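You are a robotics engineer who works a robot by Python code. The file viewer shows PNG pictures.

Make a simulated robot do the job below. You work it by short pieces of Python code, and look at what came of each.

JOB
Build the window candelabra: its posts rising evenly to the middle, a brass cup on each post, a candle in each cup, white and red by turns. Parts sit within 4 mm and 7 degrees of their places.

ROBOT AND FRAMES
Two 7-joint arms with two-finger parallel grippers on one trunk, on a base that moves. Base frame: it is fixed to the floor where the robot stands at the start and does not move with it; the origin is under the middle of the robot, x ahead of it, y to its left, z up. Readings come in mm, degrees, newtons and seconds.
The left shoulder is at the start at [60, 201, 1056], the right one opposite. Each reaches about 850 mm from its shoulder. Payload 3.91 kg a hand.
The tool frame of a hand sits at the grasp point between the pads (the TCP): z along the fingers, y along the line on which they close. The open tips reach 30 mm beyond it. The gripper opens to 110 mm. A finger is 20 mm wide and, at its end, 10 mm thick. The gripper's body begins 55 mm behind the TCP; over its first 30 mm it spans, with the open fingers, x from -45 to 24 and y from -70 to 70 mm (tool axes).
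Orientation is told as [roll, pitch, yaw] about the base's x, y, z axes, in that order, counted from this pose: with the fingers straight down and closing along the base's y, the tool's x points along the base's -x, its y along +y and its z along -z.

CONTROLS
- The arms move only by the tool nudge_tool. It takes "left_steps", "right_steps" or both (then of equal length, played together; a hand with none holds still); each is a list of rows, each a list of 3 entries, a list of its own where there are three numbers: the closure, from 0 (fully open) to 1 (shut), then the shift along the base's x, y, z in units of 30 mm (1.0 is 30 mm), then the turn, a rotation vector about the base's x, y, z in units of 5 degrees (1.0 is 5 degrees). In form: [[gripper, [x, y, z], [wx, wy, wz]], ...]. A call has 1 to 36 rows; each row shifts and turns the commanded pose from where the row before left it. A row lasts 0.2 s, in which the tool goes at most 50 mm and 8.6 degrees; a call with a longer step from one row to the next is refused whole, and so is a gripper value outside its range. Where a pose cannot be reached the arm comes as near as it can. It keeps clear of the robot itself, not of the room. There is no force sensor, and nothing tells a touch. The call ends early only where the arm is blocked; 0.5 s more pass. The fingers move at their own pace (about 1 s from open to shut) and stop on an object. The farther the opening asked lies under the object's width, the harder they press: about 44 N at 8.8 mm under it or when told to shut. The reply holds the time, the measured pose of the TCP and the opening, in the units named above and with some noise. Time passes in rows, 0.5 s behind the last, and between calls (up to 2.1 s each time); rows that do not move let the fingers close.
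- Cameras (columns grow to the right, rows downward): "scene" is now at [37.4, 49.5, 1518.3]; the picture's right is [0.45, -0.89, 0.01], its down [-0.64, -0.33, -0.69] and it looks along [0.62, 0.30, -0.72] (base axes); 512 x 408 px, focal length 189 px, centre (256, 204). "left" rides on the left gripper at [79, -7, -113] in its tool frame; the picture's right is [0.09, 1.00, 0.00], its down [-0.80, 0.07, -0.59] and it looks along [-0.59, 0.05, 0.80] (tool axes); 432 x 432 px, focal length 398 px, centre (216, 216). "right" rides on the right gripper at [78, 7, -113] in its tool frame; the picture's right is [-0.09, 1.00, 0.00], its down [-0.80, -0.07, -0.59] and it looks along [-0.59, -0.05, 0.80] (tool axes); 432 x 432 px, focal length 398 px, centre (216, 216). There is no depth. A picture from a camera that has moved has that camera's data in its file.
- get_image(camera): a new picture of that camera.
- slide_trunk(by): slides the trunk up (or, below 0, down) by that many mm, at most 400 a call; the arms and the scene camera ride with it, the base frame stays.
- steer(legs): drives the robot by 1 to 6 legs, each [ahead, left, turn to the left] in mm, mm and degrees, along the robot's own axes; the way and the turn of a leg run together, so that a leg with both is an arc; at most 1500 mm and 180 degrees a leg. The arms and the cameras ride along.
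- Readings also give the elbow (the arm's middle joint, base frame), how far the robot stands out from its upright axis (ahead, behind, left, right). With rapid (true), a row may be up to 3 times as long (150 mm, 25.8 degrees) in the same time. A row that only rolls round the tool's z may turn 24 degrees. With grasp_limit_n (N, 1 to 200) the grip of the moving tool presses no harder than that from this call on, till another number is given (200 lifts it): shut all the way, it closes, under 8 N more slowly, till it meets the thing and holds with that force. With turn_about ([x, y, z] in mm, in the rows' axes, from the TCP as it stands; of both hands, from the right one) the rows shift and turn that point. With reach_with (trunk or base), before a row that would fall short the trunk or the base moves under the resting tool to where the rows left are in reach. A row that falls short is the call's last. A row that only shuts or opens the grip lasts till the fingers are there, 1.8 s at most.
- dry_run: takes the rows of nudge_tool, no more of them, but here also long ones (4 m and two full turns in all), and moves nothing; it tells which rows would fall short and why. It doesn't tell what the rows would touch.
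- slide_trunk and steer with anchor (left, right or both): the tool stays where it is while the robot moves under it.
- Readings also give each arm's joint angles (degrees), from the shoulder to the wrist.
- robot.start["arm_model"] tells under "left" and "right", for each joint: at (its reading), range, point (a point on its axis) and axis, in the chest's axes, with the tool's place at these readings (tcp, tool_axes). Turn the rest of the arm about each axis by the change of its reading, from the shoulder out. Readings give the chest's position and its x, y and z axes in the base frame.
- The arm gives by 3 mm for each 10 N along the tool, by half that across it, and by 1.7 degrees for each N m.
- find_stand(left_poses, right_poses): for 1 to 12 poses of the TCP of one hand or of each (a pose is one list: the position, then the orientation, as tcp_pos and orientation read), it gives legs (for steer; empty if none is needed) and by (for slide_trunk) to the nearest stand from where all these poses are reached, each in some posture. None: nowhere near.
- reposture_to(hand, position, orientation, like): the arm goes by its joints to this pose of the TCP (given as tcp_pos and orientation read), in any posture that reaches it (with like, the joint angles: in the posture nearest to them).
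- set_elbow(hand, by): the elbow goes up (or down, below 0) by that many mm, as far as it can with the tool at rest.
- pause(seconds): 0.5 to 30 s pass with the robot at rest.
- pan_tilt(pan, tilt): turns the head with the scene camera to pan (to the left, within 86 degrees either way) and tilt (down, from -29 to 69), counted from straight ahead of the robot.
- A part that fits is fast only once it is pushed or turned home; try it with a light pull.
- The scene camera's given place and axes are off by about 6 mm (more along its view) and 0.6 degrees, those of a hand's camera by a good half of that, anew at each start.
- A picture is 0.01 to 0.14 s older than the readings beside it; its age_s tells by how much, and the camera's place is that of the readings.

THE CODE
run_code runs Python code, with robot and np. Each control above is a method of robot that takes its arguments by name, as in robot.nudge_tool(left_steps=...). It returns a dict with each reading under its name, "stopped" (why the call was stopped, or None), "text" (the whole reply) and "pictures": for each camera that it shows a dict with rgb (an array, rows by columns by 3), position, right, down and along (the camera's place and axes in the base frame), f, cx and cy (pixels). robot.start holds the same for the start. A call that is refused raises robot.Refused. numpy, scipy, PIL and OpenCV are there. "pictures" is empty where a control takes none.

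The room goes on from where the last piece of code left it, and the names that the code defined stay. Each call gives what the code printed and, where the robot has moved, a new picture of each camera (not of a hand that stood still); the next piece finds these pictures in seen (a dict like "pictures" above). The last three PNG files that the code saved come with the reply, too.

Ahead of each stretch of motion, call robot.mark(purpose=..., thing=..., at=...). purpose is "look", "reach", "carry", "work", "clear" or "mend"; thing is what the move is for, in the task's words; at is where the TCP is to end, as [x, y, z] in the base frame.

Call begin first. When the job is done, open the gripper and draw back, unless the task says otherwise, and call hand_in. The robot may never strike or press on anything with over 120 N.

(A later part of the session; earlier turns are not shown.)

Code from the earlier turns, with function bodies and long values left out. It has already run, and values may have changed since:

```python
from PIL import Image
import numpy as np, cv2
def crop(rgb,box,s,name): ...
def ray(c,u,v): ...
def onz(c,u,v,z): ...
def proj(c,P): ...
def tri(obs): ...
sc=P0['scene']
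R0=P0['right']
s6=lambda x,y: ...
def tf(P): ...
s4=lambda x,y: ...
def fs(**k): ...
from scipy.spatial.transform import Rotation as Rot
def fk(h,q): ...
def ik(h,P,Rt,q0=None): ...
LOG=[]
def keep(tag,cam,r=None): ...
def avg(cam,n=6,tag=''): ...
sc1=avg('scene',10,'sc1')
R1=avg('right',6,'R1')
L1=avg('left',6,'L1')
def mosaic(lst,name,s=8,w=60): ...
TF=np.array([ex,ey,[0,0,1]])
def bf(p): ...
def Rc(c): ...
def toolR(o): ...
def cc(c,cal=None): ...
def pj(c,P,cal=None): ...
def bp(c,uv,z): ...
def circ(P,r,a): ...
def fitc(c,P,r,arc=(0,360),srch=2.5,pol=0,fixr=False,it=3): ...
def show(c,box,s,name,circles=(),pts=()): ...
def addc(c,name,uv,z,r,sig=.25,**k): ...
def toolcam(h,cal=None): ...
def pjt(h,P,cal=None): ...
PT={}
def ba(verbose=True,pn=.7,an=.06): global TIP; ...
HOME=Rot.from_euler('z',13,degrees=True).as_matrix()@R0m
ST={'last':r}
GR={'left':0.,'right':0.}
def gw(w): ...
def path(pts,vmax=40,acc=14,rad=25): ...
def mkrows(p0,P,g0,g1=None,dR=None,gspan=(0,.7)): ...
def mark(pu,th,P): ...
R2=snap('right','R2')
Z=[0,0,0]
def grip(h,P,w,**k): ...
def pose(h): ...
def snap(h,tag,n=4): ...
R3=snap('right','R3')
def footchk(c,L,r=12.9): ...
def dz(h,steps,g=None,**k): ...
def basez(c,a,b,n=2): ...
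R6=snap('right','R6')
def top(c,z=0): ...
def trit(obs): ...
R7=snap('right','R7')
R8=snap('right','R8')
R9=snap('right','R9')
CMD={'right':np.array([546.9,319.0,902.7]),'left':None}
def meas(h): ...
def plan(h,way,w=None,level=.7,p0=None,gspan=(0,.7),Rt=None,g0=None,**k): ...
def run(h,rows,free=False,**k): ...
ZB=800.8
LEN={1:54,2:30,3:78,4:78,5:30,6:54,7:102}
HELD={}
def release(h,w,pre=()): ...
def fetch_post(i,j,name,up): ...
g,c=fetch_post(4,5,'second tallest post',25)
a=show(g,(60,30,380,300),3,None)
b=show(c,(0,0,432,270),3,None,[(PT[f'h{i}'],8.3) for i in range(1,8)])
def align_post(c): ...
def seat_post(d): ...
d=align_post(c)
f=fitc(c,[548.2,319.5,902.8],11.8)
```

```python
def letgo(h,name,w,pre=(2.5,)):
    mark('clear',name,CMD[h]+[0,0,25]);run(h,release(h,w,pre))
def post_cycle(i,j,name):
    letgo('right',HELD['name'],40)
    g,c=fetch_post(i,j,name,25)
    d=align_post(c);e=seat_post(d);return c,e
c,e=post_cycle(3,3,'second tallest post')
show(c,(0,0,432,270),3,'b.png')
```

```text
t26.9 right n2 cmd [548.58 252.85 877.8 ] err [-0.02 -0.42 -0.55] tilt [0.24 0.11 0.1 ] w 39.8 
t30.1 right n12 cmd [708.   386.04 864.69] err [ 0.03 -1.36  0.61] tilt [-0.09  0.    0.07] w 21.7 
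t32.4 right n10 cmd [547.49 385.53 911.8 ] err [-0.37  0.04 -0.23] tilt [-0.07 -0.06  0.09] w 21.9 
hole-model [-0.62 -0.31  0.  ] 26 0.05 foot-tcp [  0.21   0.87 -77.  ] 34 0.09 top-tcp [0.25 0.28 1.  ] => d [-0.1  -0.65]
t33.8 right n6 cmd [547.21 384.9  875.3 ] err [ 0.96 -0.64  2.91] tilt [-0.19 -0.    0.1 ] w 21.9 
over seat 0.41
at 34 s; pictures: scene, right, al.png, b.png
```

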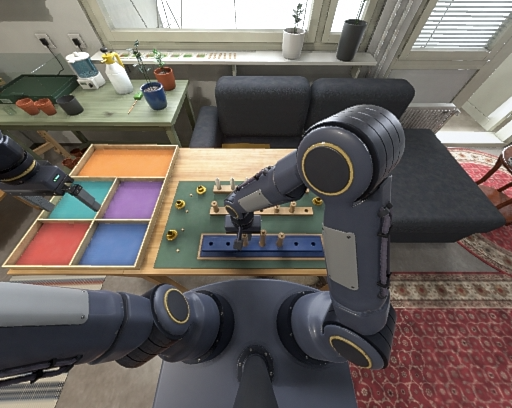

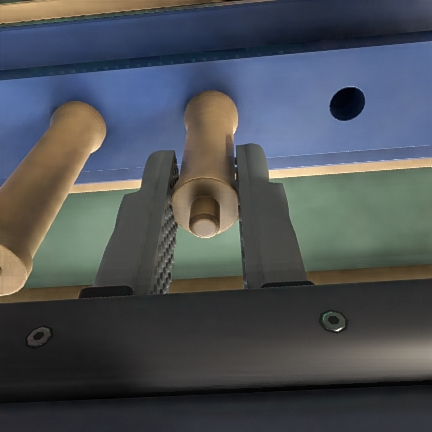

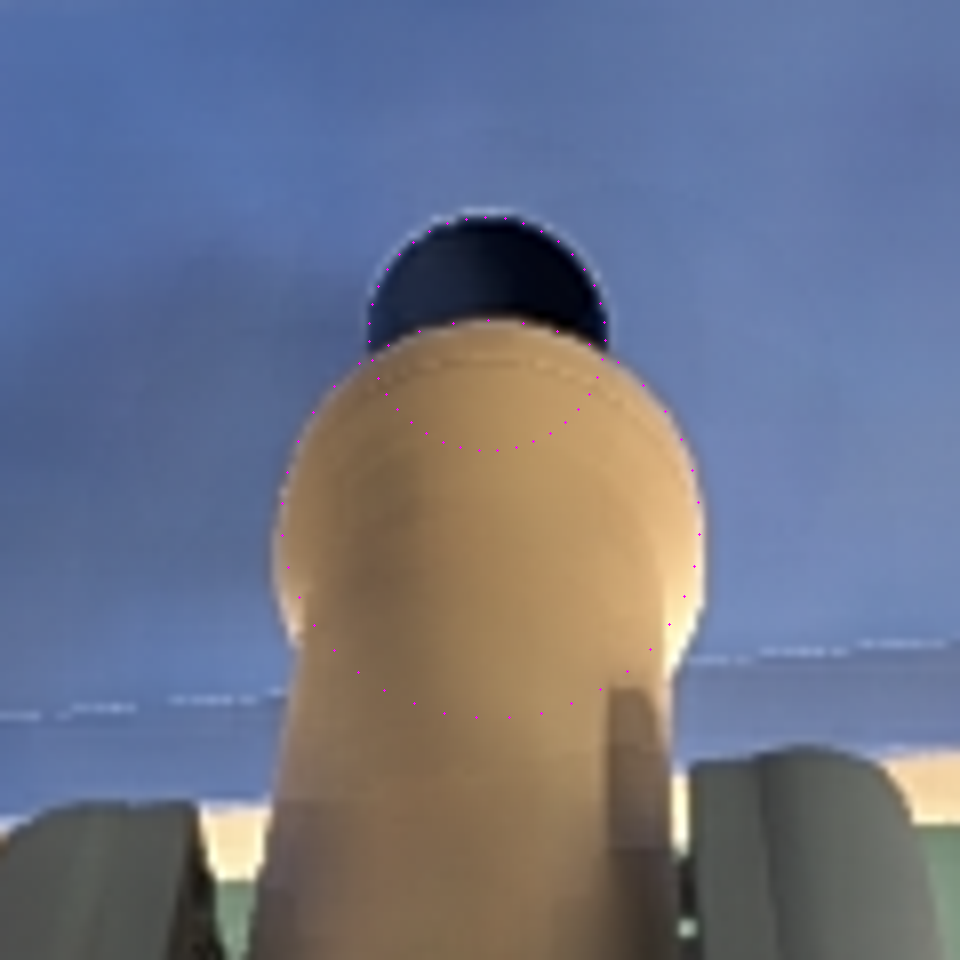

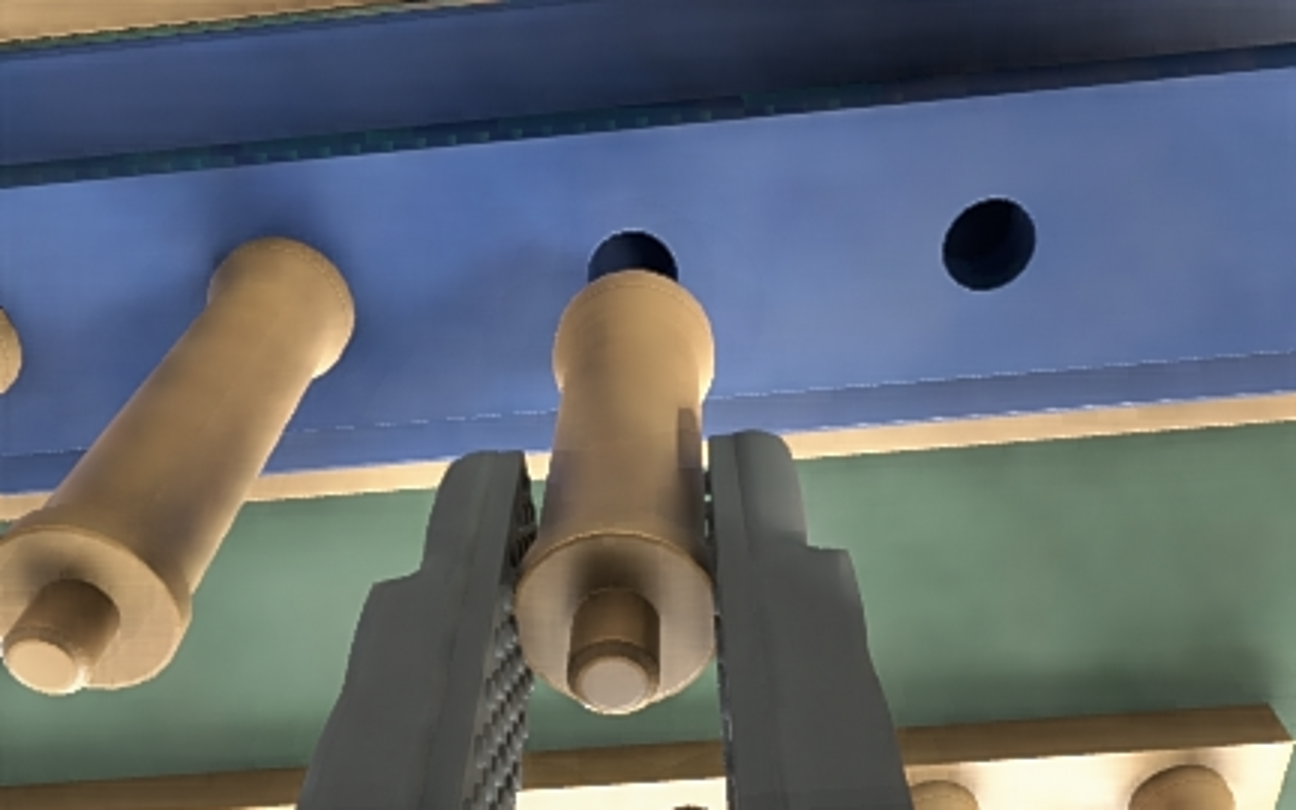

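```python
chk=plan('right',[[708,518,841],[548,451,853],[708,452,822],[548,518,835]],vmax=48,acc=48,rad=0.1)
print(robot.dry_run(right_steps=chk)['text'])
c,e=post_cycle(1,2,'medium post')
show(c,(0,0,432,270),3,'b.png')
```

```text
every row is in reach
t34.7 right n2 cmd [547.21 384.9  877.8 ] err [ 0.97 -1.14  0.27] tilt [0.19 0.1  0.08] w 39.8 
t38.1 right n12 cmd [707.57 518.14 840.78] err [ 0.31 -1.52 -1.06] tilt [ 0.07 -0.07  0.07] w 22.6 
t40.5 right n10 cmd [547.27 451.59 887.8 ] err [0.57 0.1  0.33] tilt [ 0.05 -0.07  0.05] w 22.6 
hole-model [-0.45  0.61  0.  ] 26 0.09 foot-tcp [ -0.61   0.39 -53.  ] 32 0.36 top-tcp [-0.27  0.17  1.  ] => d [ 0.25 -0.17]
t41.9 right n6 cmd [547.81 451.46 851.3 ] err [0.38 0.06 2.26] tilt [ 0.09 -0.1   0.02] w 22.6 
over seat -0.24
at 42 s; pictures: scene, right, al.png, b.png
```

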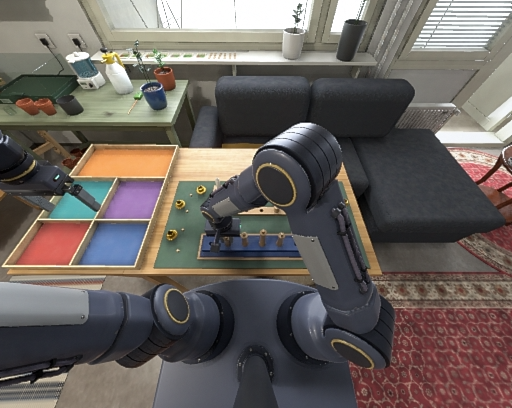

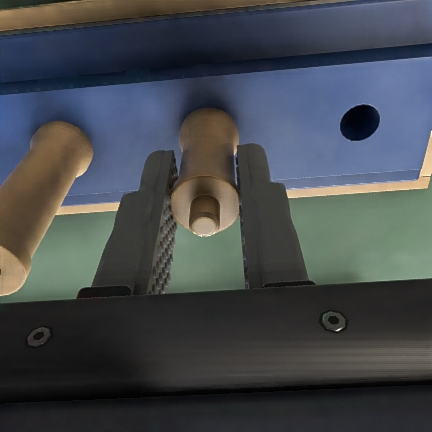

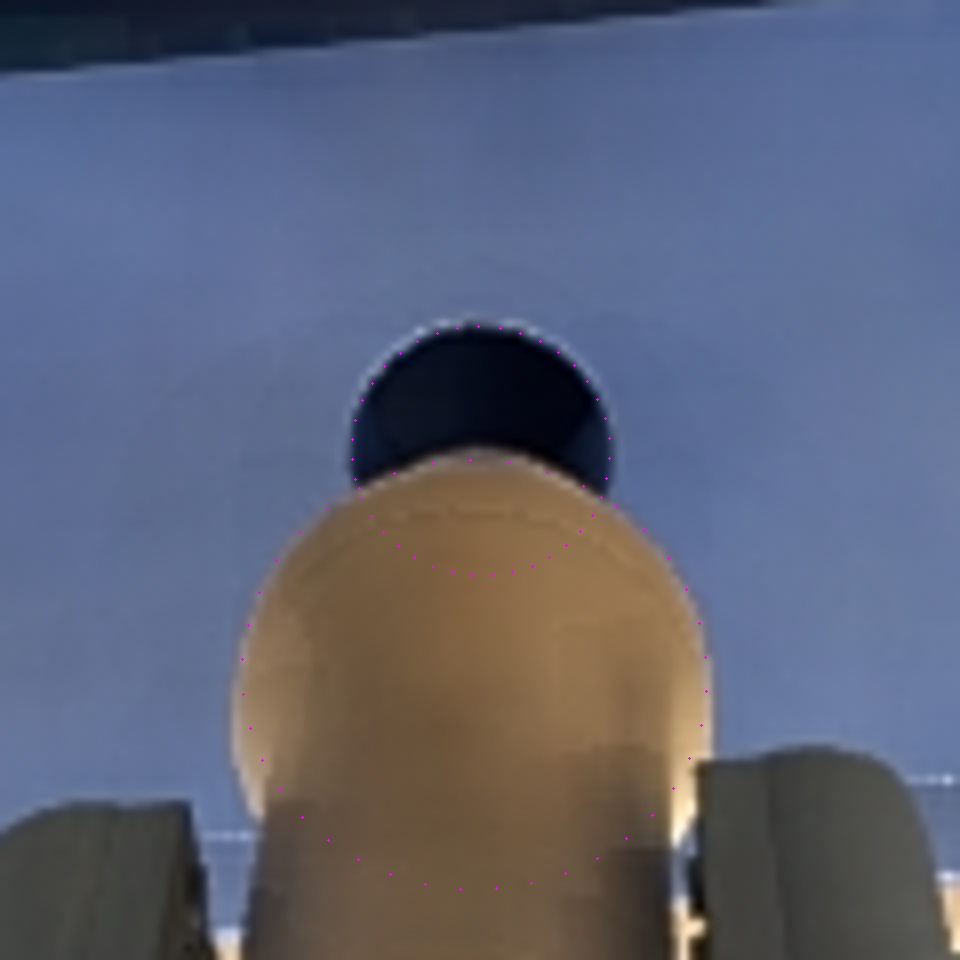

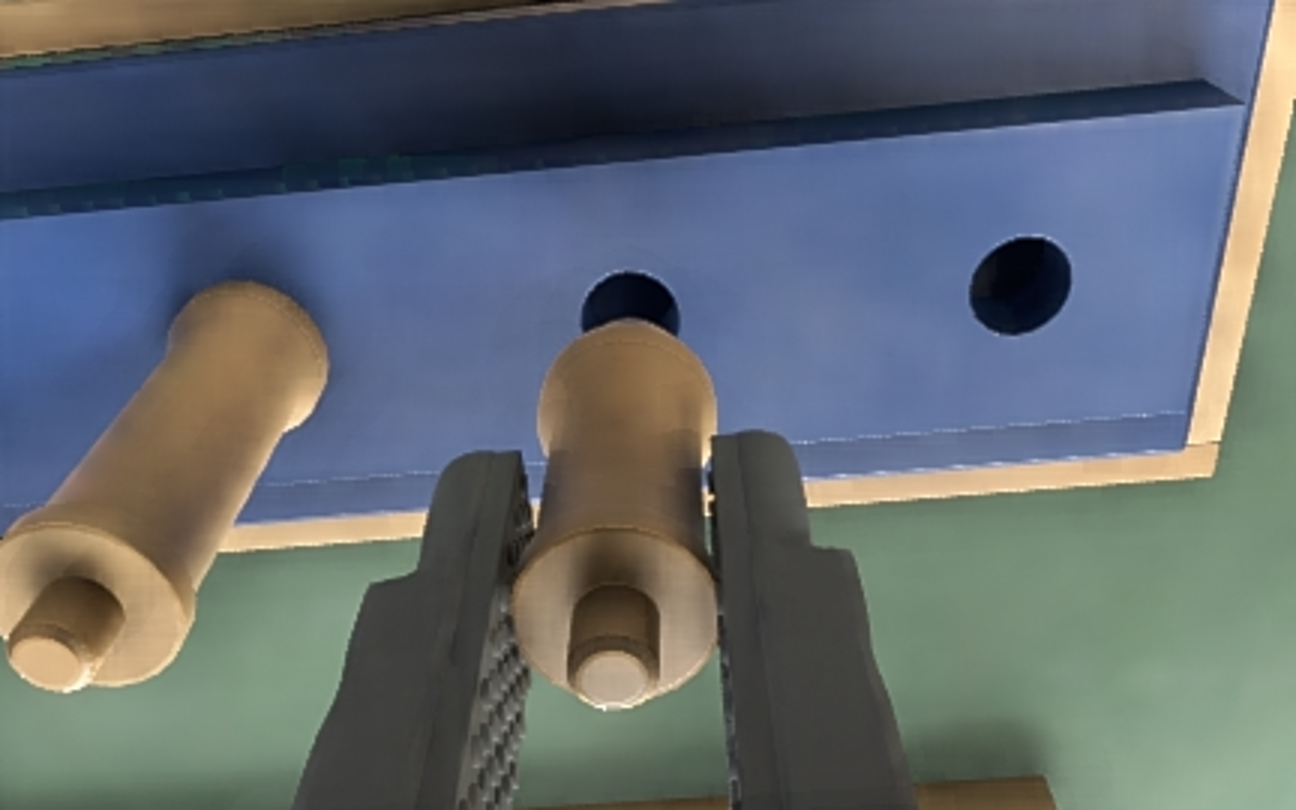

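```python
letgo('right',HELD['name'],40)
g,c=fetch_post(2,1,'short post',25)
d=align_post(c)
show(c,(120,70,300,250),6,'b.png',[([c['tcp'][0],c['tcp'][1],c['tcp'][2]-34],12.9),([c['tcp'][0],c['tcp'][1],c['tcp'][2]-50],7)])
```

```text
t42.8 right n2 cmd [547.81 451.46 853.8 ] err [ 0.27 -0.11  0.09] tilt [ 0.   -0.08  0.02] w 40.6 
t45.9 right n11 cmd [707.76 452.11 821.88] err [ 0.69 -0.89 -0.12] tilt [-0.1  -0.05 -0.03] w 22.1 
t48.2 right n10 cmd [547.05 517.64 868.8 ] err [-0.24 -0.05 -0.07] tilt [-0.12 -0.06  0.01] w 22.0 
hole-model [-0.21  0.26  0.  ] 26 0.09 foot-tcp [ -0.67  -0.28 -34.  ] 30 0.18 top-tcp [-1.24  0.06 -4.  ] => d [0.83 0.14]
at 48 s; pictures: scene, right, al.png, b.png
```

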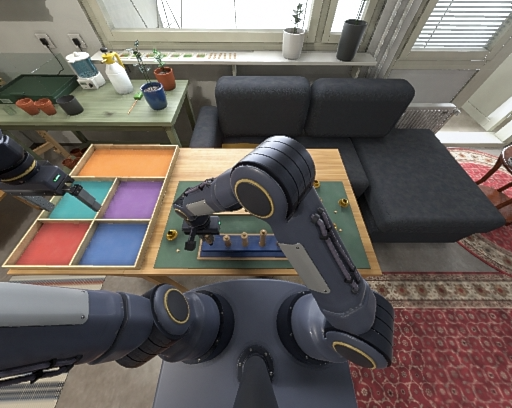

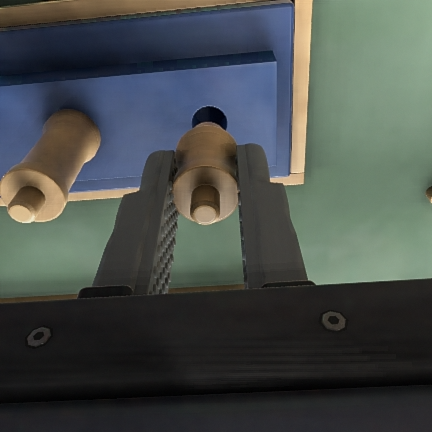

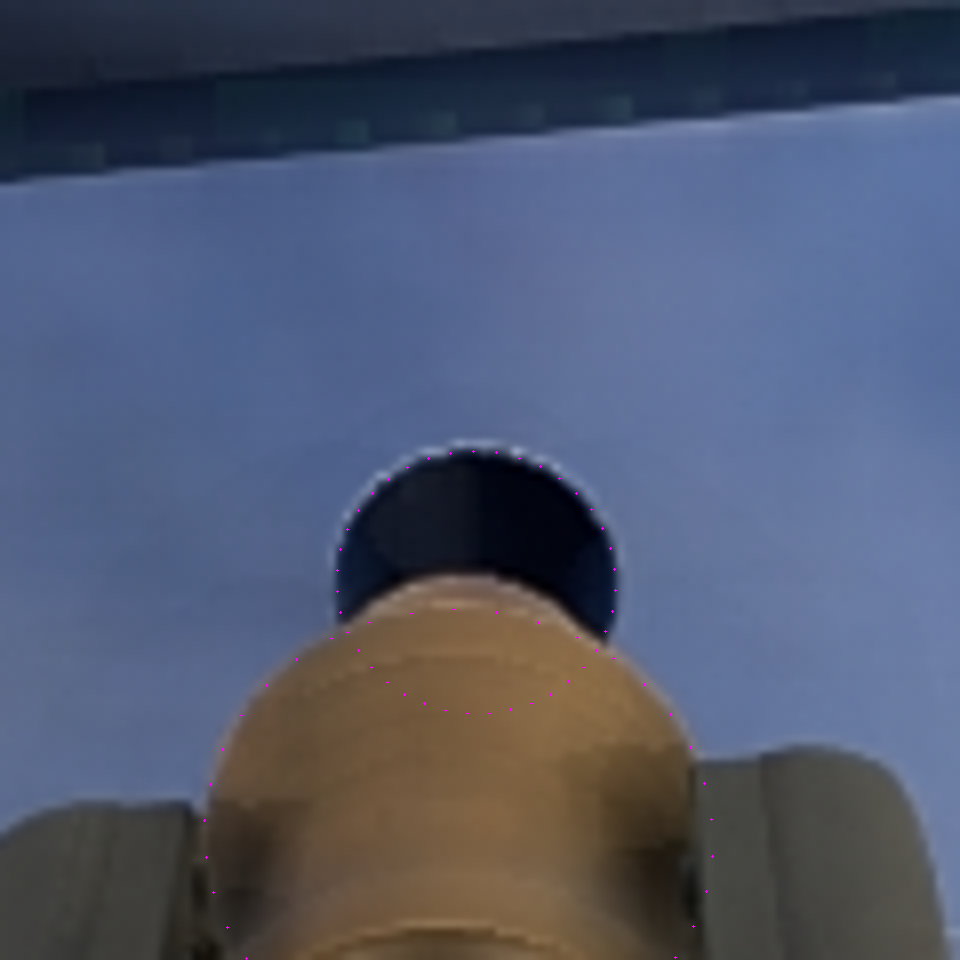

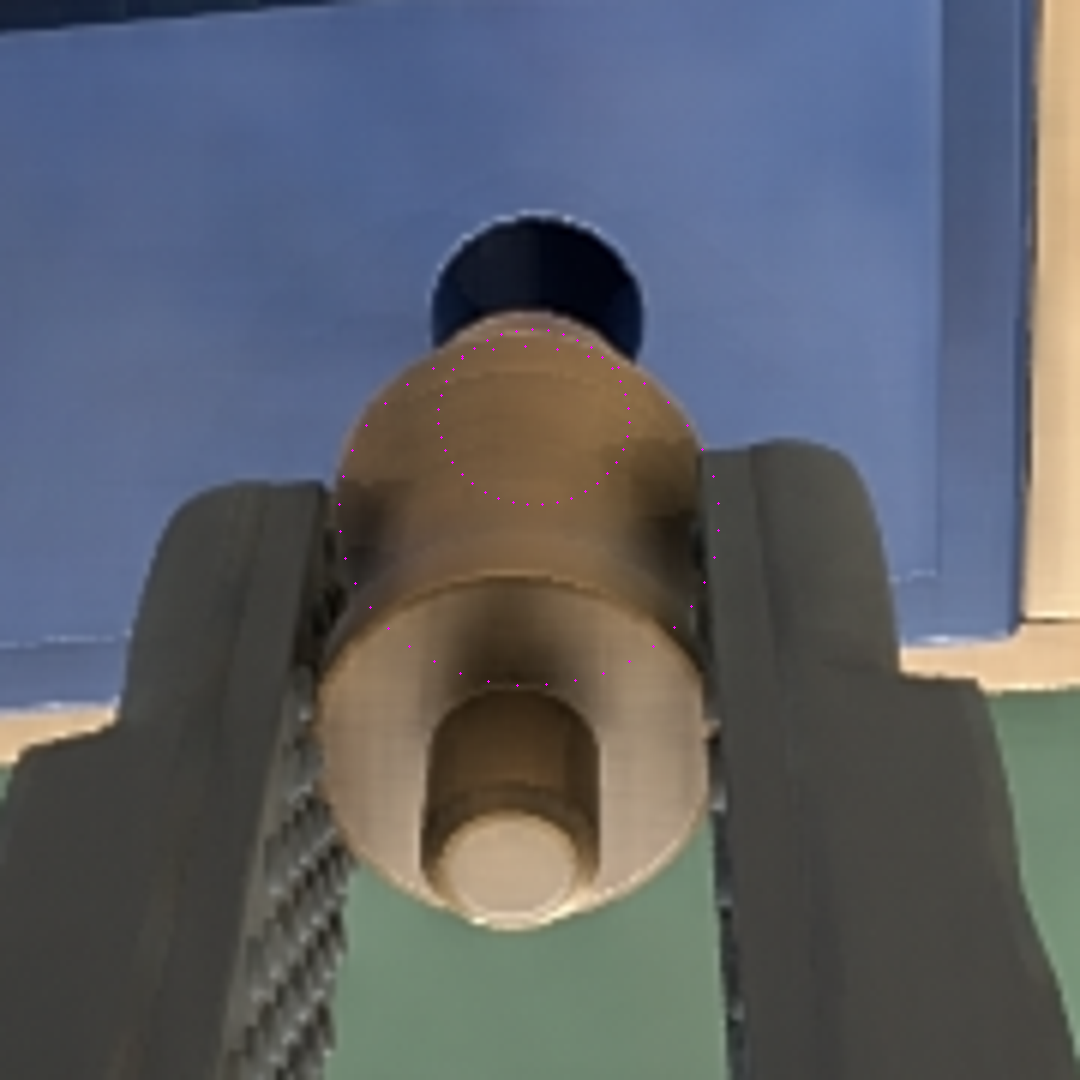

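```python
e=seat_post(d)
assert e<2.5
c2=snap('right','seat1')
c,e=post_cycle(6,6,'medium post')
show(c2,(0,0,432,270),2,'b.png')
```

```text
t49.6 right n6 cmd [547.76 517.75 832.3 ] err [ 1.88 -0.6   3.63] tilt [-0.   -0.18 -0.04] w 22.0 
over seat 1.13
t50.5 right n2 cmd [547.76 517.75 834.8 ] err [ 0.17 -0.66  0.28] tilt [ 0.04  0.02 -0.  ] w 40.1 
t54.7 right n17 cmd [708.76 188.04 840.78] err [ 0.15 -1.28  1.7 ] tilt [-0.16  0.1  -0.  ] w 22.5 
t57.3 right n10 cmd [548.18 187.38 887.8 ] err [-0.47 -0.38  1.02] tilt [-0.16  0.11  0.02] w 22.5 
hole-model [0.22 0.3  0.  ] 26 0.07 foot-tcp [ -0.3    0.65 -53.  ] 32 0.12 top-tcp [-0.5   0.01  1.  ] => d [ 1.29 -0.85]
t58.7 right n6 cmd [549.23 186.34 851.3 ] err [-0.21  0.58  3.97] tilt [-0.46 -0.36 -0.08] w 22.5 
over seat 1.47
at 59 s; pictures: scene, right, al.png, b.png
```

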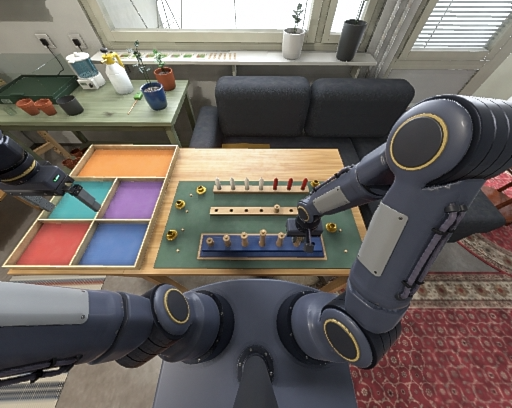

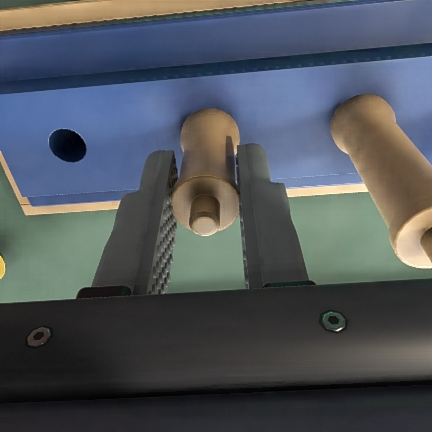

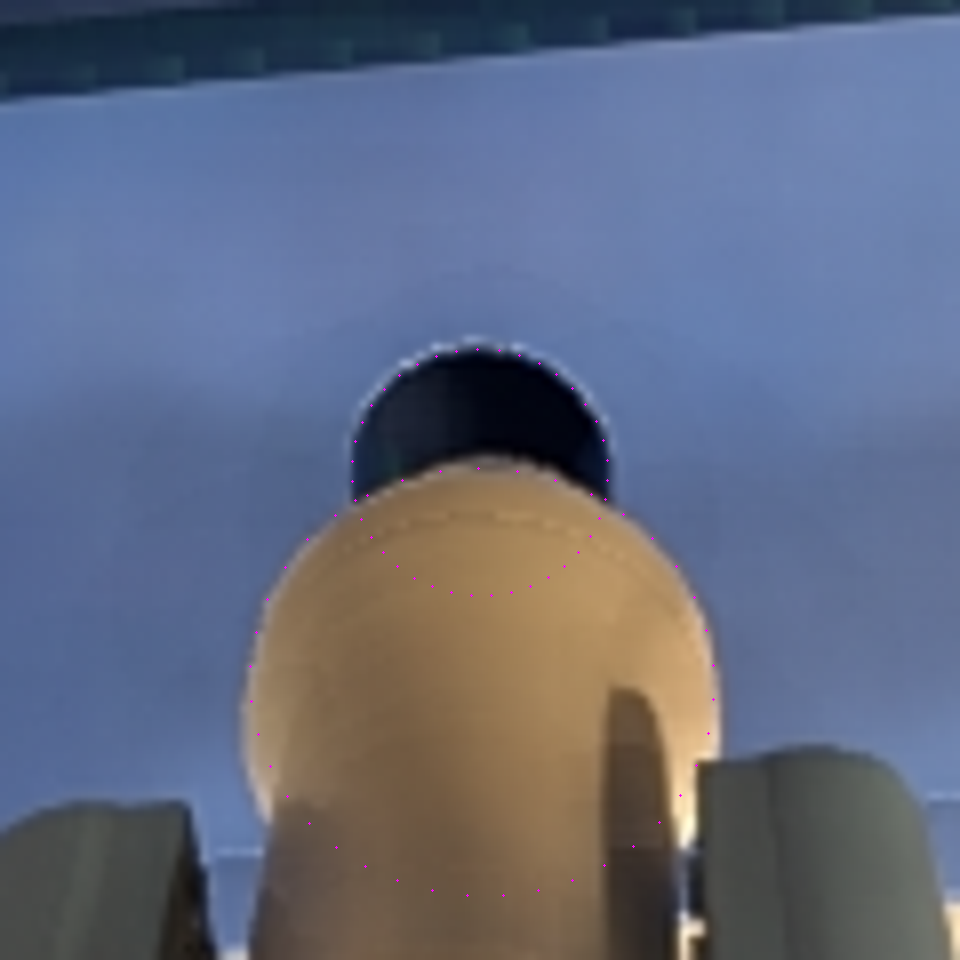

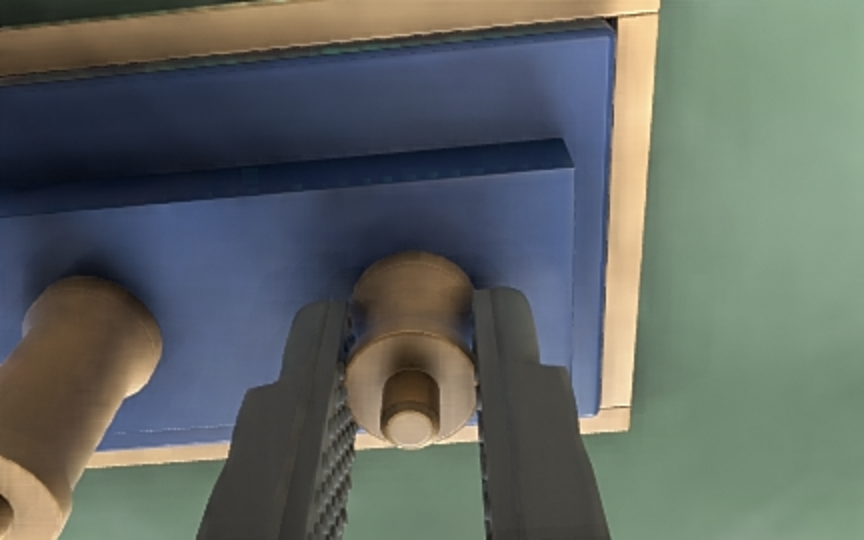

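```python
c,e=post_cycle(5,7,'short post')
HOV7=c
c2=snap('right','seat7')
show(c,(0,0,432,300),3,'b.png')
sc5=snap('scene','sc5',8);crop(sc5['rgb'],(160,170,360,280),7,'a.png')
```

```text
t59.7 right n2 cmd [549.23 186.34 853.8 ] err [-0.12  0.13 -0.04] tilt [-0.08 -0.22 -0.05] w 40.5 
t63.1 right n11 cmd [708.54 254.09 821.88] err [0.01 0.9  0.52] tilt [-0.22  0.01 -0.12] w 22.1 
t65.6 right n11 cmd [548.41 121.33 868.8 ] err [1.02 0.85 1.4 ] tilt [-0.25 -0.03 -0.04] w 22.0 
hole-model [2.34 0.37 0.  ] 26 0.09 foot-tcp [ -0.41  -0.35 -34.  ] 30 0.18 top-tcp [-0.66  0.15 -4.  ] => d [ 1.46 -0.1 ]
t67.0 right n6 cmd [550.38 121.66 832.3 ] err [-1.05 -0.47  3.26] tilt [ 0.    0.08 -0.07] w 22.0 
over seat 0.76
at 67 s; pictures: scene, right, al.png, b.png, a.png
```

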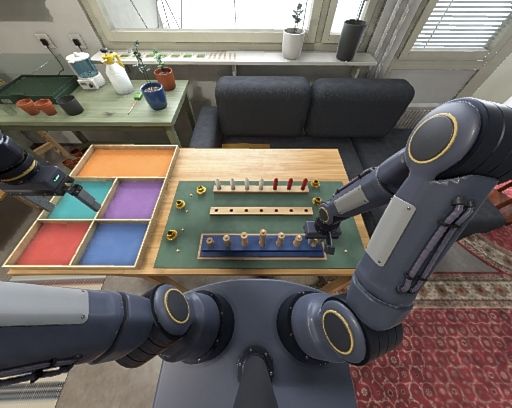

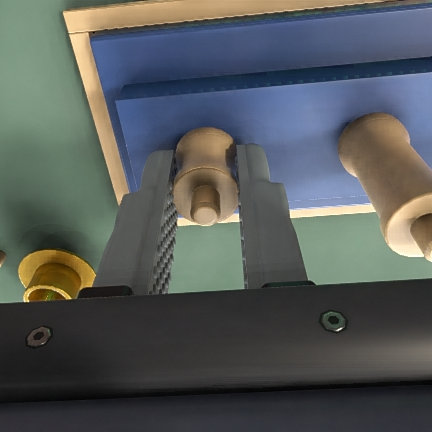

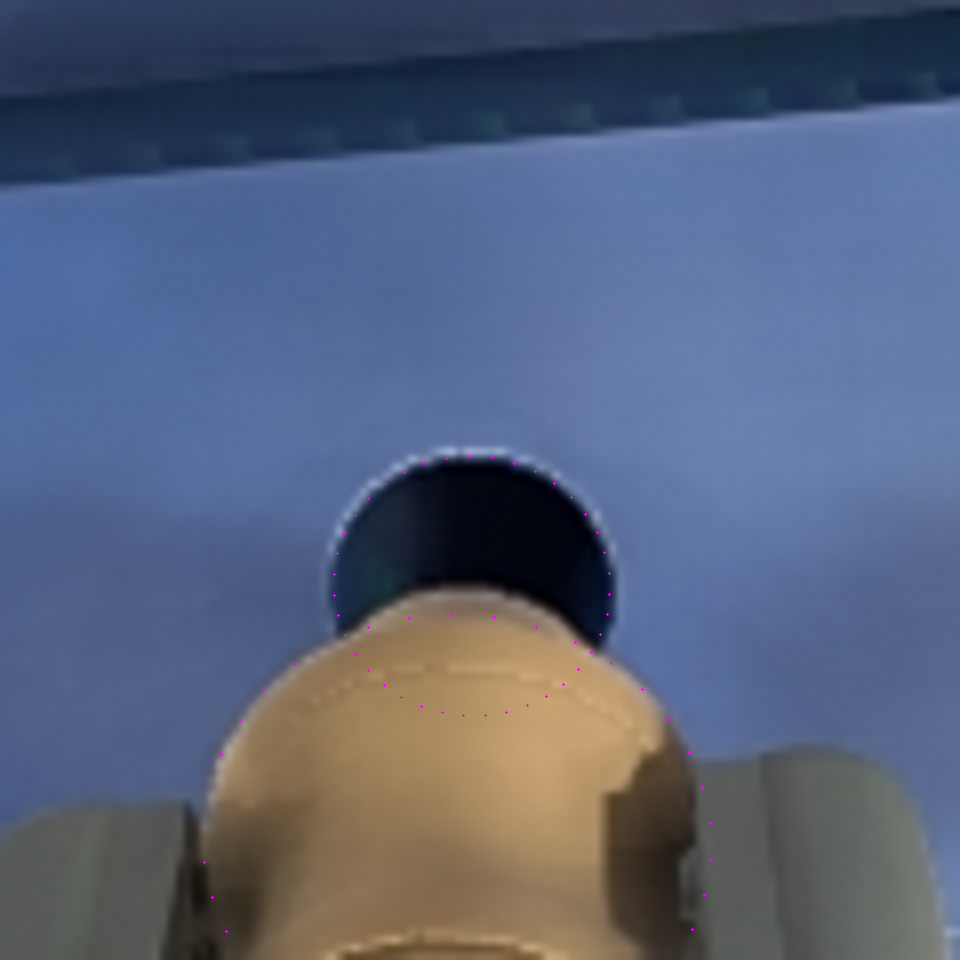

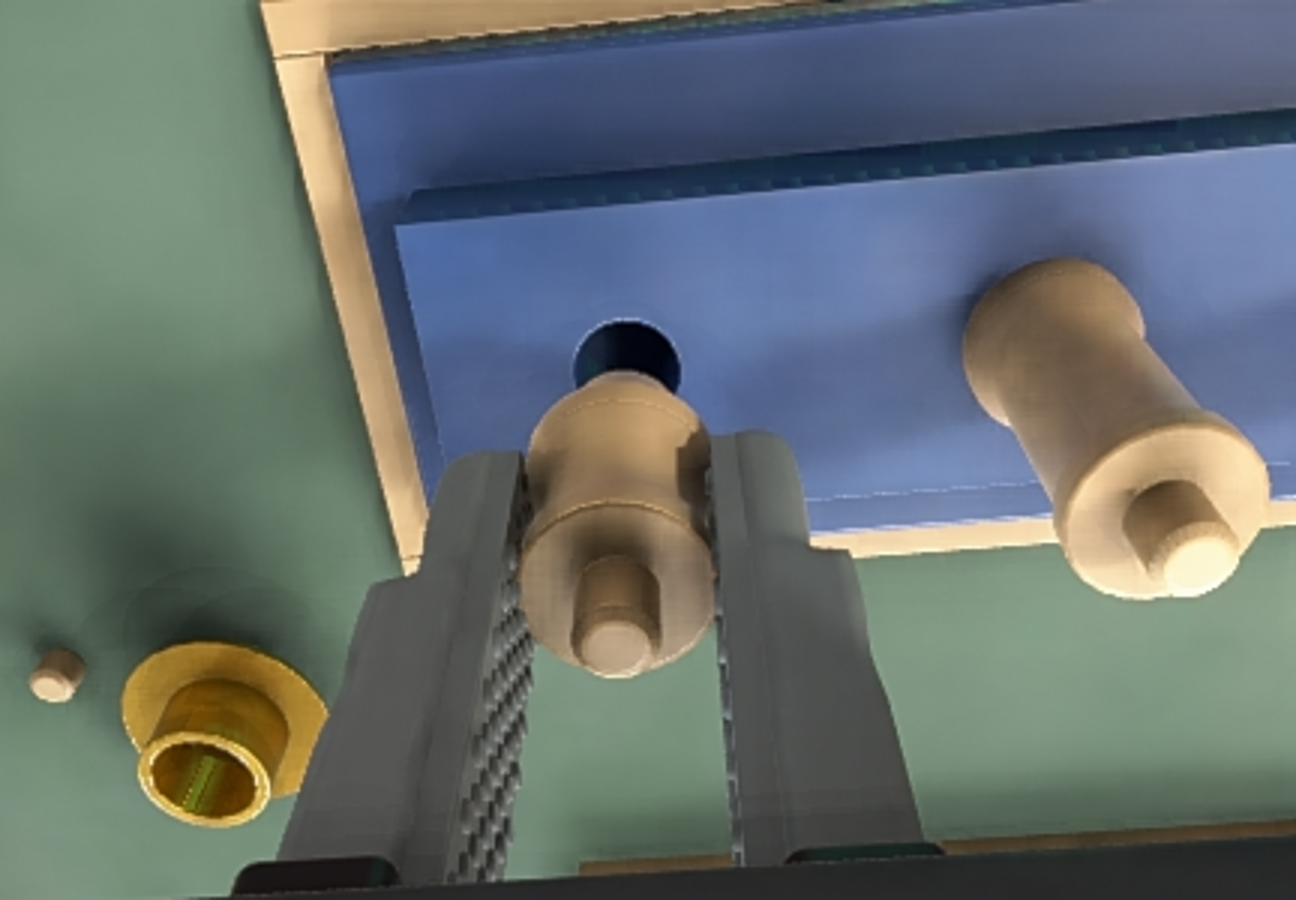

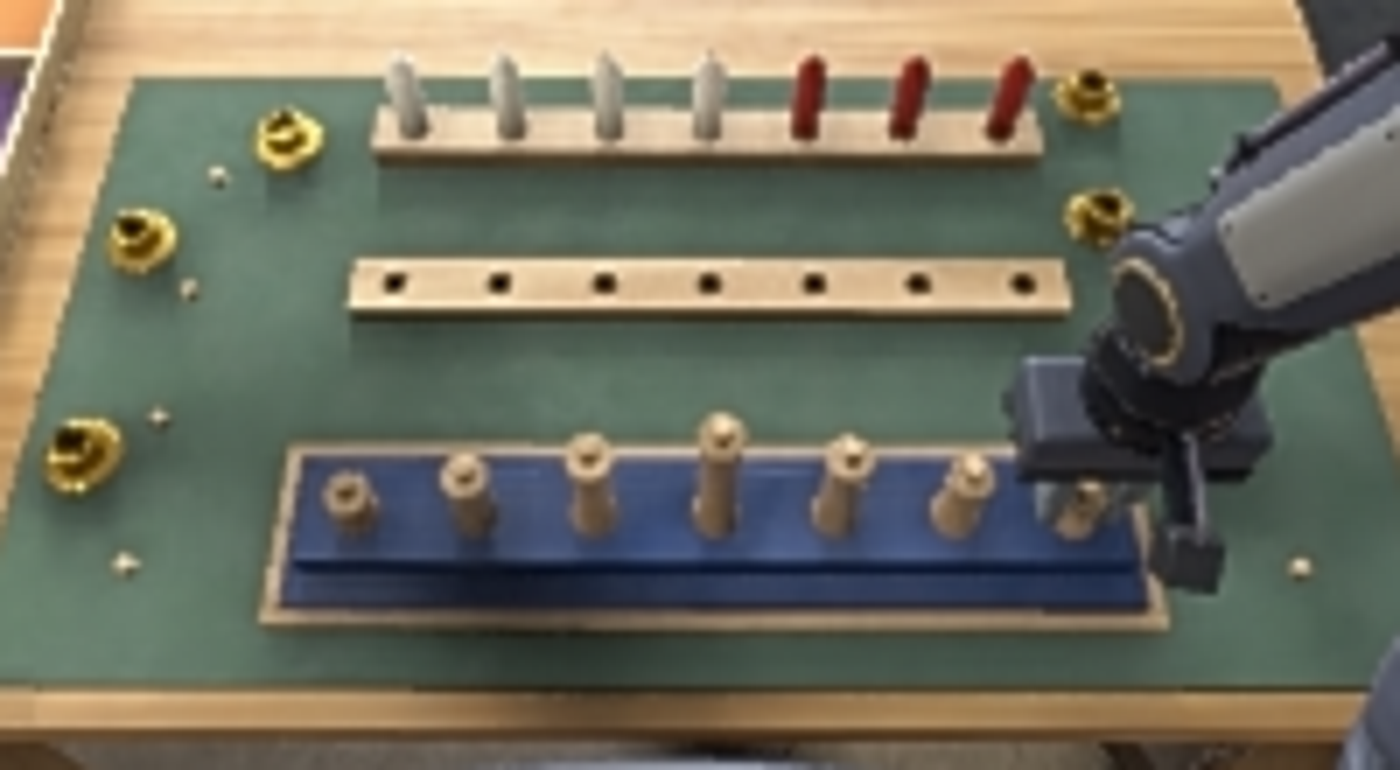

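```python
SEAT7=c2
def lg(tag): return [x for x in LOG if x['tag']==tag][-1]
def tile(ims,name,nc=3):
    w=max(i.width for i in ims);h=max(i.height for i in ims);W=Image.new('RGB',(w*min(nc,len(ims)),h*((len(ims)+nc-1)//nc)))
    for k,i in enumerate(ims):W.paste(i,((k%nc)*w,(k//nc)*h))
    W.save(name)
def around(c,P,w=90,s=5,circles=(),pts=()):
    u,v=pj(c,P);x,y=int(u-w/2),int(v-w/2);return show(c,(x,y,x+w,y+w),s,None,circles,pts)
cupA=np.array([633,27,785.]);cupB=np.array([768,63,785.])
views=[(HOV7,cupA),(SEAT7,cupA),(R0,cupA),(R2,cupB),(R3,cupB),(lg('g6'),cupB)]
tile([around(c,P,100,5) for c,P in views],'a.png')
for c,P in views:print(c['tag'],(pj(c,P)-50).astype(int))
```

```text
hov7 [ 26 193]
seat7 [ 11 235]
R0 [300 118]
R2 [ 91 103]
R3 [ 78 143]
g6 [-50 198]
at 67 s; pictures: a.png
```

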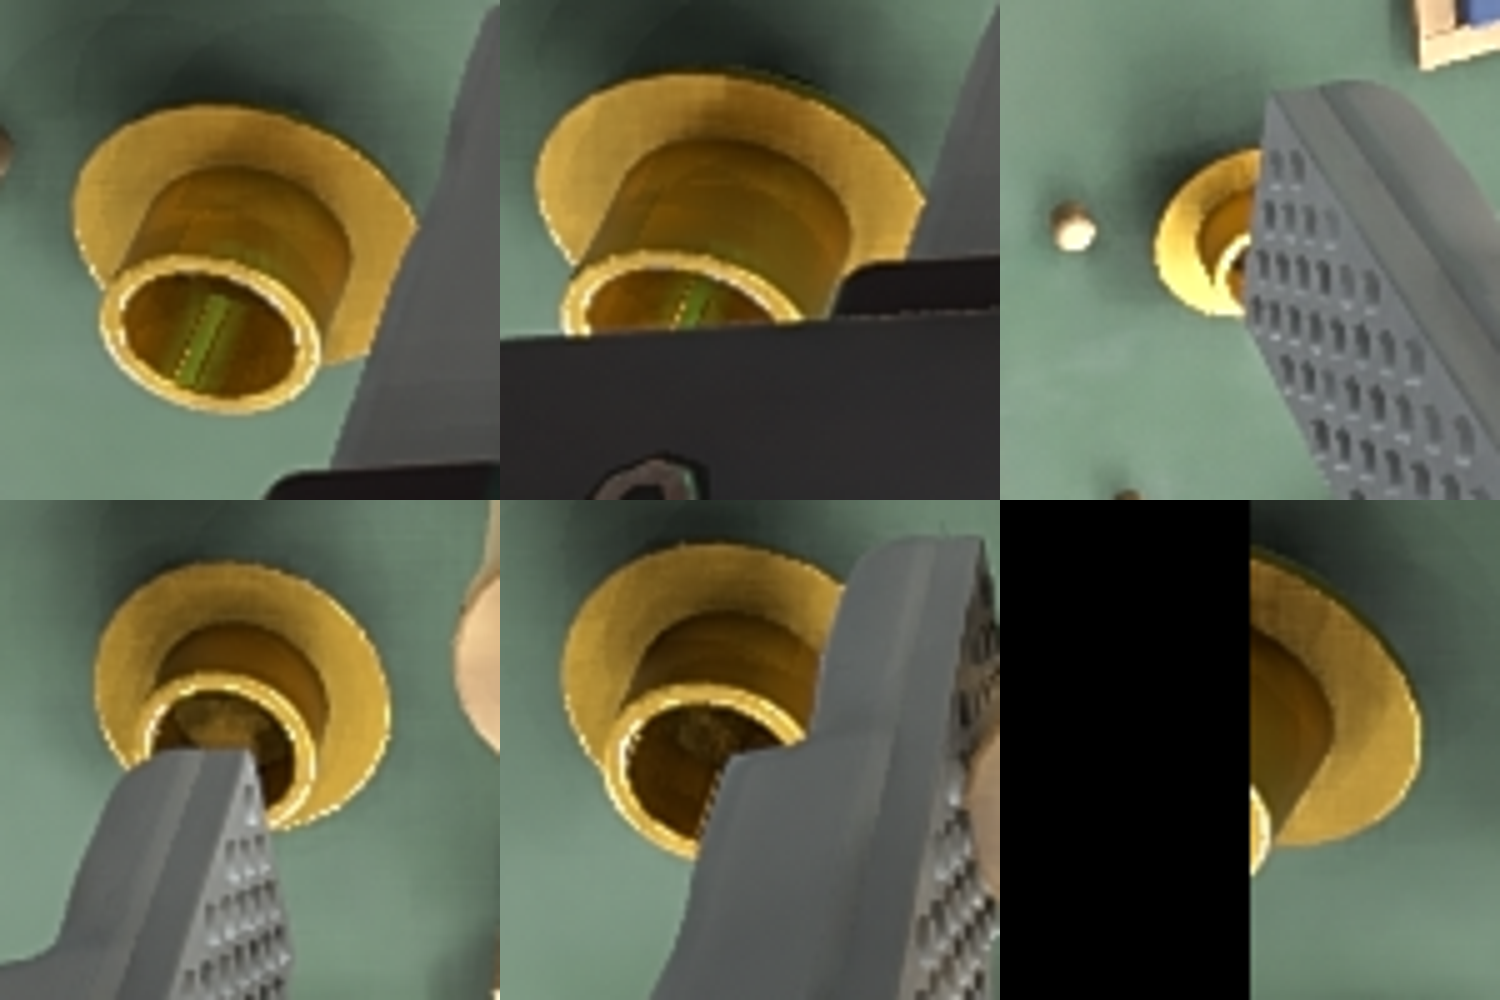

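```python
def px(c,P,x,y): o=(pj(c,P)-50).astype(int);return o+np.array([x,y])/5
g6=lg('g6')
fa=fitc(HOV7,bp(HOV7,px(HOV7,cupA,248,232),782),21,arc=(120,300),srch=4)
fr=fitc(HOV7,bp(HOV7,px(HOV7,cupA,212,333),802),12.5,srch=3)
fi=fitc(HOV7,fr['P'],10,pol=-1,srch=2)
fb=fitc(HOV7,bp(HOV7,px(HOV7,cupA,243,243),782),12.5,arc=(110,230),srch=3,fixr=True)
fa0=fitc(R0,bp(R0,px(R0,cupA,248,232),782),21,arc=(200,350),srch=4,fixr=True)
fB=fitc(R2,bp(R2,px(R2,cupB,243,197),782),21,arc=(20,280),srch=4)
fBr=fitc(R2,bp(R2,px(R2,cupB,228,252),802),12.5,arc=(30,250),srch=3)
fB3=fitc(R3,fB['P'],21,arc=(150,300),srch=4,fixr=True)
fB6=fitc(g6,fB['P'],21,arc=(30,170),srch=6,fixr=True)
for n,f in dict(fa=fa,fr=fr,fi=fi,fb=fb,fa0=fa0,fB=fB,fBr=fBr,fB3=fB3,fB6=fB6).items():print(n,f['P'],round(f['r'],2),round(f['rms'],2),f['n'])
print(trit([(HOV7,fa['uv']),(R0,fa0['uv'])]),trit([(R2,fB['uv']),(R3,fB3['uv']),(g6,fB6['uv'])]))
print('peg',trit([(HOV7,(53/3,685/3)),(R0,(630/2,328/2))]),PT['gR2'])
tile([around(HOV7,cupA,100,5,[(f['P'],f['r']) for f in (fa,fr,fi,fb)]),around(R0,cupA,100,5,[(fa0['P'],21)]),around(R2,cupB,100,5,[(f['P'],f['r']) for f in (fB,fBr)]),around(R3,cupB,100,5,[(fB3['P'],21)]),around(g6,cupB,100,5,[(fB6['P'],21)])],'a.png')
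```

```text
fa [634.48  25.51 782.  ] 22.86 0.11 36
fr [631.45  28.44 802.  ] 11.88 0.28 63
fi [632.12  26.81 802.  ] 10.48 0.14 72
fb [633.34  25.61 782.  ] 12.5 0.15 23
fa0 [630.93  26.82 782.  ] 21 0.2 30
fB [761.    62.82 782.  ] 22.41 0.1 52
fBr [759.49  63.74 802.  ] 12.93 0.1 41
fB3 [760.67  61.19 782.  ] 21 0.27 28
fB6 [762.68  61.63 782.  ] 21 0.28 26
(array([631.11,  26.81, 784.09]), [1.32, 1.32]) (array([760.54,  62.59, 783.43]), [0.59, 1.18, 0.96])
peg (array([620.38, -10.43, 778.93]), [1.46, 1.46]) [619.65 -10.3  777.74]
at 67 s; pictures: a.png
```

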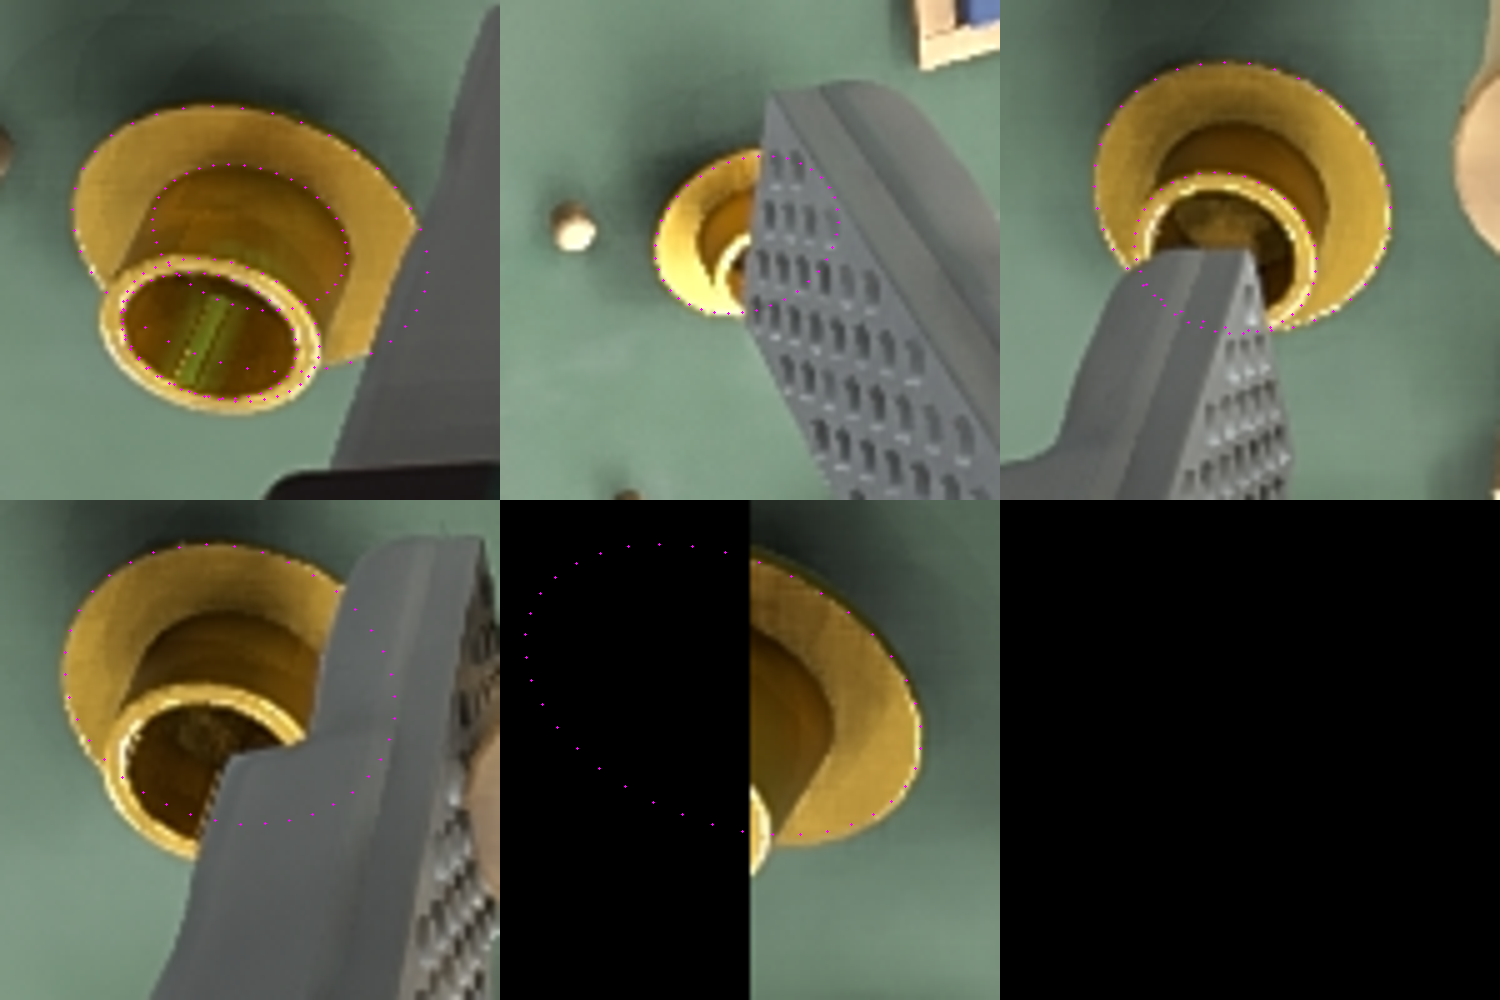

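```python
RD=22.3;ZD=783.
fa0=fitc(R0,fa0['P'],RD,arc=(200,350),fixr=True);fB3=fitc(R3,fB['P'],RD,arc=(150,300),fixr=True);fB6=fitc(g6,fB['P'],RD,arc=(30,170),srch=4,fixr=True);fa=fitc(HOV7,fa['P'],RD,arc=(120,300),fixr=True)
print(trit([(HOV7,fa['uv']),(R0,fa0['uv'])]),trit([(R2,fB['uv']),(R3,fB3['uv']),(g6,fB6['uv'])]))
print('mat corner',trit([(R0,(420/2,103/2)),(sc,(1060/6+130,674/6+150))]),trit([(R2,(55/3,808/3)),(sc1,(1276/7+160,81/7+170))]),trit([(L1,(570/4,1062/4)),(sc1,(134/7+160,77/7+170))]))
CUP={};ims=[]
for n,c,uv,arc in [('D',R0,(603/2,510/2),(60,300)),('C',R2,(467/3,737/3),(60,230)),('E',L1,(376/4,274/4),(0,360)),('F',L1,(415/4,745/4),(20,280)),('G',L1,(203/4,922/4),(30,200))]:
    f=fitc(c,bp(c,uv,ZD),RD,arc=arc,fixr=True,srch=4);CUP[n]=f['P'];print(n,f['P'],f['rms'],f['n']);ims.append(around(c,f['P'],70,6,[(f['P'],RD),(f['P']+[0,0,17.5],13)]))
CUP['A']=np.array([631.5,26.5,ZD]);CUP['B']=np.array([760.8,62.8,ZD])
tile(ims,'a.png')
show(sc1,(160,170,360,280),7,'b.png',[(P,RD) for P in CUP.values()])
print('wick c7',trit([(R2,(678/3,862/3)),(sc1,(1025/7+160,55/7+170))]),'c6',trit([(R2,(1281/3,825/3)),(sc1,(921/7+160,55/7+170))]))
for z in (786,788,790):
    print(z,[ (fitc(c,[u,v,z],11,arc=(100,260),srch=4)['P'],round(fitc(c,[u,v,z],11,arc=(100,260),srch=4)['r'],1)) for c,u,v in [(R2,833,122),(R2,833,188),(R1,833,254),(R1,833,320),(R1,833,386),(R1,833,452)]])
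for z in (855,860,865):print(z,bp(R2,(678/3,862/3),z),bp(R2,(1281/3,825/3),z),bp(R2,(678/3,840/3),z-4))
```

```text
(array([629.14,  27.82, 786.24]), [0.98, 0.98]) (array([759.25,  63.68, 786.46]), [0.41, 0.46, 0.38])
mat corner (array([463.25, -88.66, 770.19]), [0.33, 0.33]) (array([896.06, -92.13, 766.27]), [0.65, 0.65]) (array([890.71, 729.68, 769.67]), [0.99, 0.99])
D [754.81 -53.13 783.  ] 0.11065753001642917 48
C [864.34  55.06 783.  ] 0.10261009057479681 32
E [591.55 683.88 783.  ] 0.16470022079896615 72
F [741.42 683.67 783.  ] 0.1825308583878108 52
G [825.32 602.02 783.  ] 0.10338813378683617 32
wick c7 (array([826.13, 122.8 , 871.87]), [1.17, 1.17]) c6 (array([755.31, 207.96, 943.98]), [3.61, 3.61])
786 [(array([832.81, 122.25, 786.  ]), np.float64(11.2)), (array([826.3 , 181.51, 786.  ]), np.float64(8.4)), (array([831.02, 252.66, 786.  ]), np.float64(10.8)), (array([831.06, 319.5 , 786.  ]), np.float64(11.1)), (array([831.4 , 386.72, 786.  ]), np.float64(11.4)), (array([830.55, 453.68, 786.  ]), np.float64(11.0))]
788 [(array([831.3 , 122.34, 788.  ]), np.float64(11.1)), (array([825.96, 174.73, 788.  ]), np.float64(1.0)), (array([829.84, 253.28, 788.  ]), np.float64(10.7)), (array([829.81, 319.78, 788.  ]), np.float64(11.0)), (array([830.16, 386.69, 788.  ]), np.float64(11.3)), (array([829.33, 453.31, 788.  ]), np.float64(11.0))]
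790 [(array([829.81, 122.41, 790.  ]), np.float64(11.0)), (array([828.02, 186.85, 790.  ]), np.float64(13.1)), (array([828.61, 253.92, 790.  ]), np.float64(10.6)), (array([828.58, 320.06, 790.  ]), np.float64(11.0)), (array([828.87, 386.65, 790.  ]), np.float64(11.2)), (array([828.19, 452.93, 790.  ]), np.float64(11.0))]
855 [845.78 121.36 855.  ] [845.02 265.07 855.  ] [842.29 121.68 851.  ]
860 [840.42 121.64 860.  ] [839.68 261.8  860.  ] [837.13 121.95 856.  ]
865 [835.07 121.93 865.  ] [834.35 258.53 865.  ] [831.96 122.22 861.  ]
at 67 s; pictures: a.png, b.png
```

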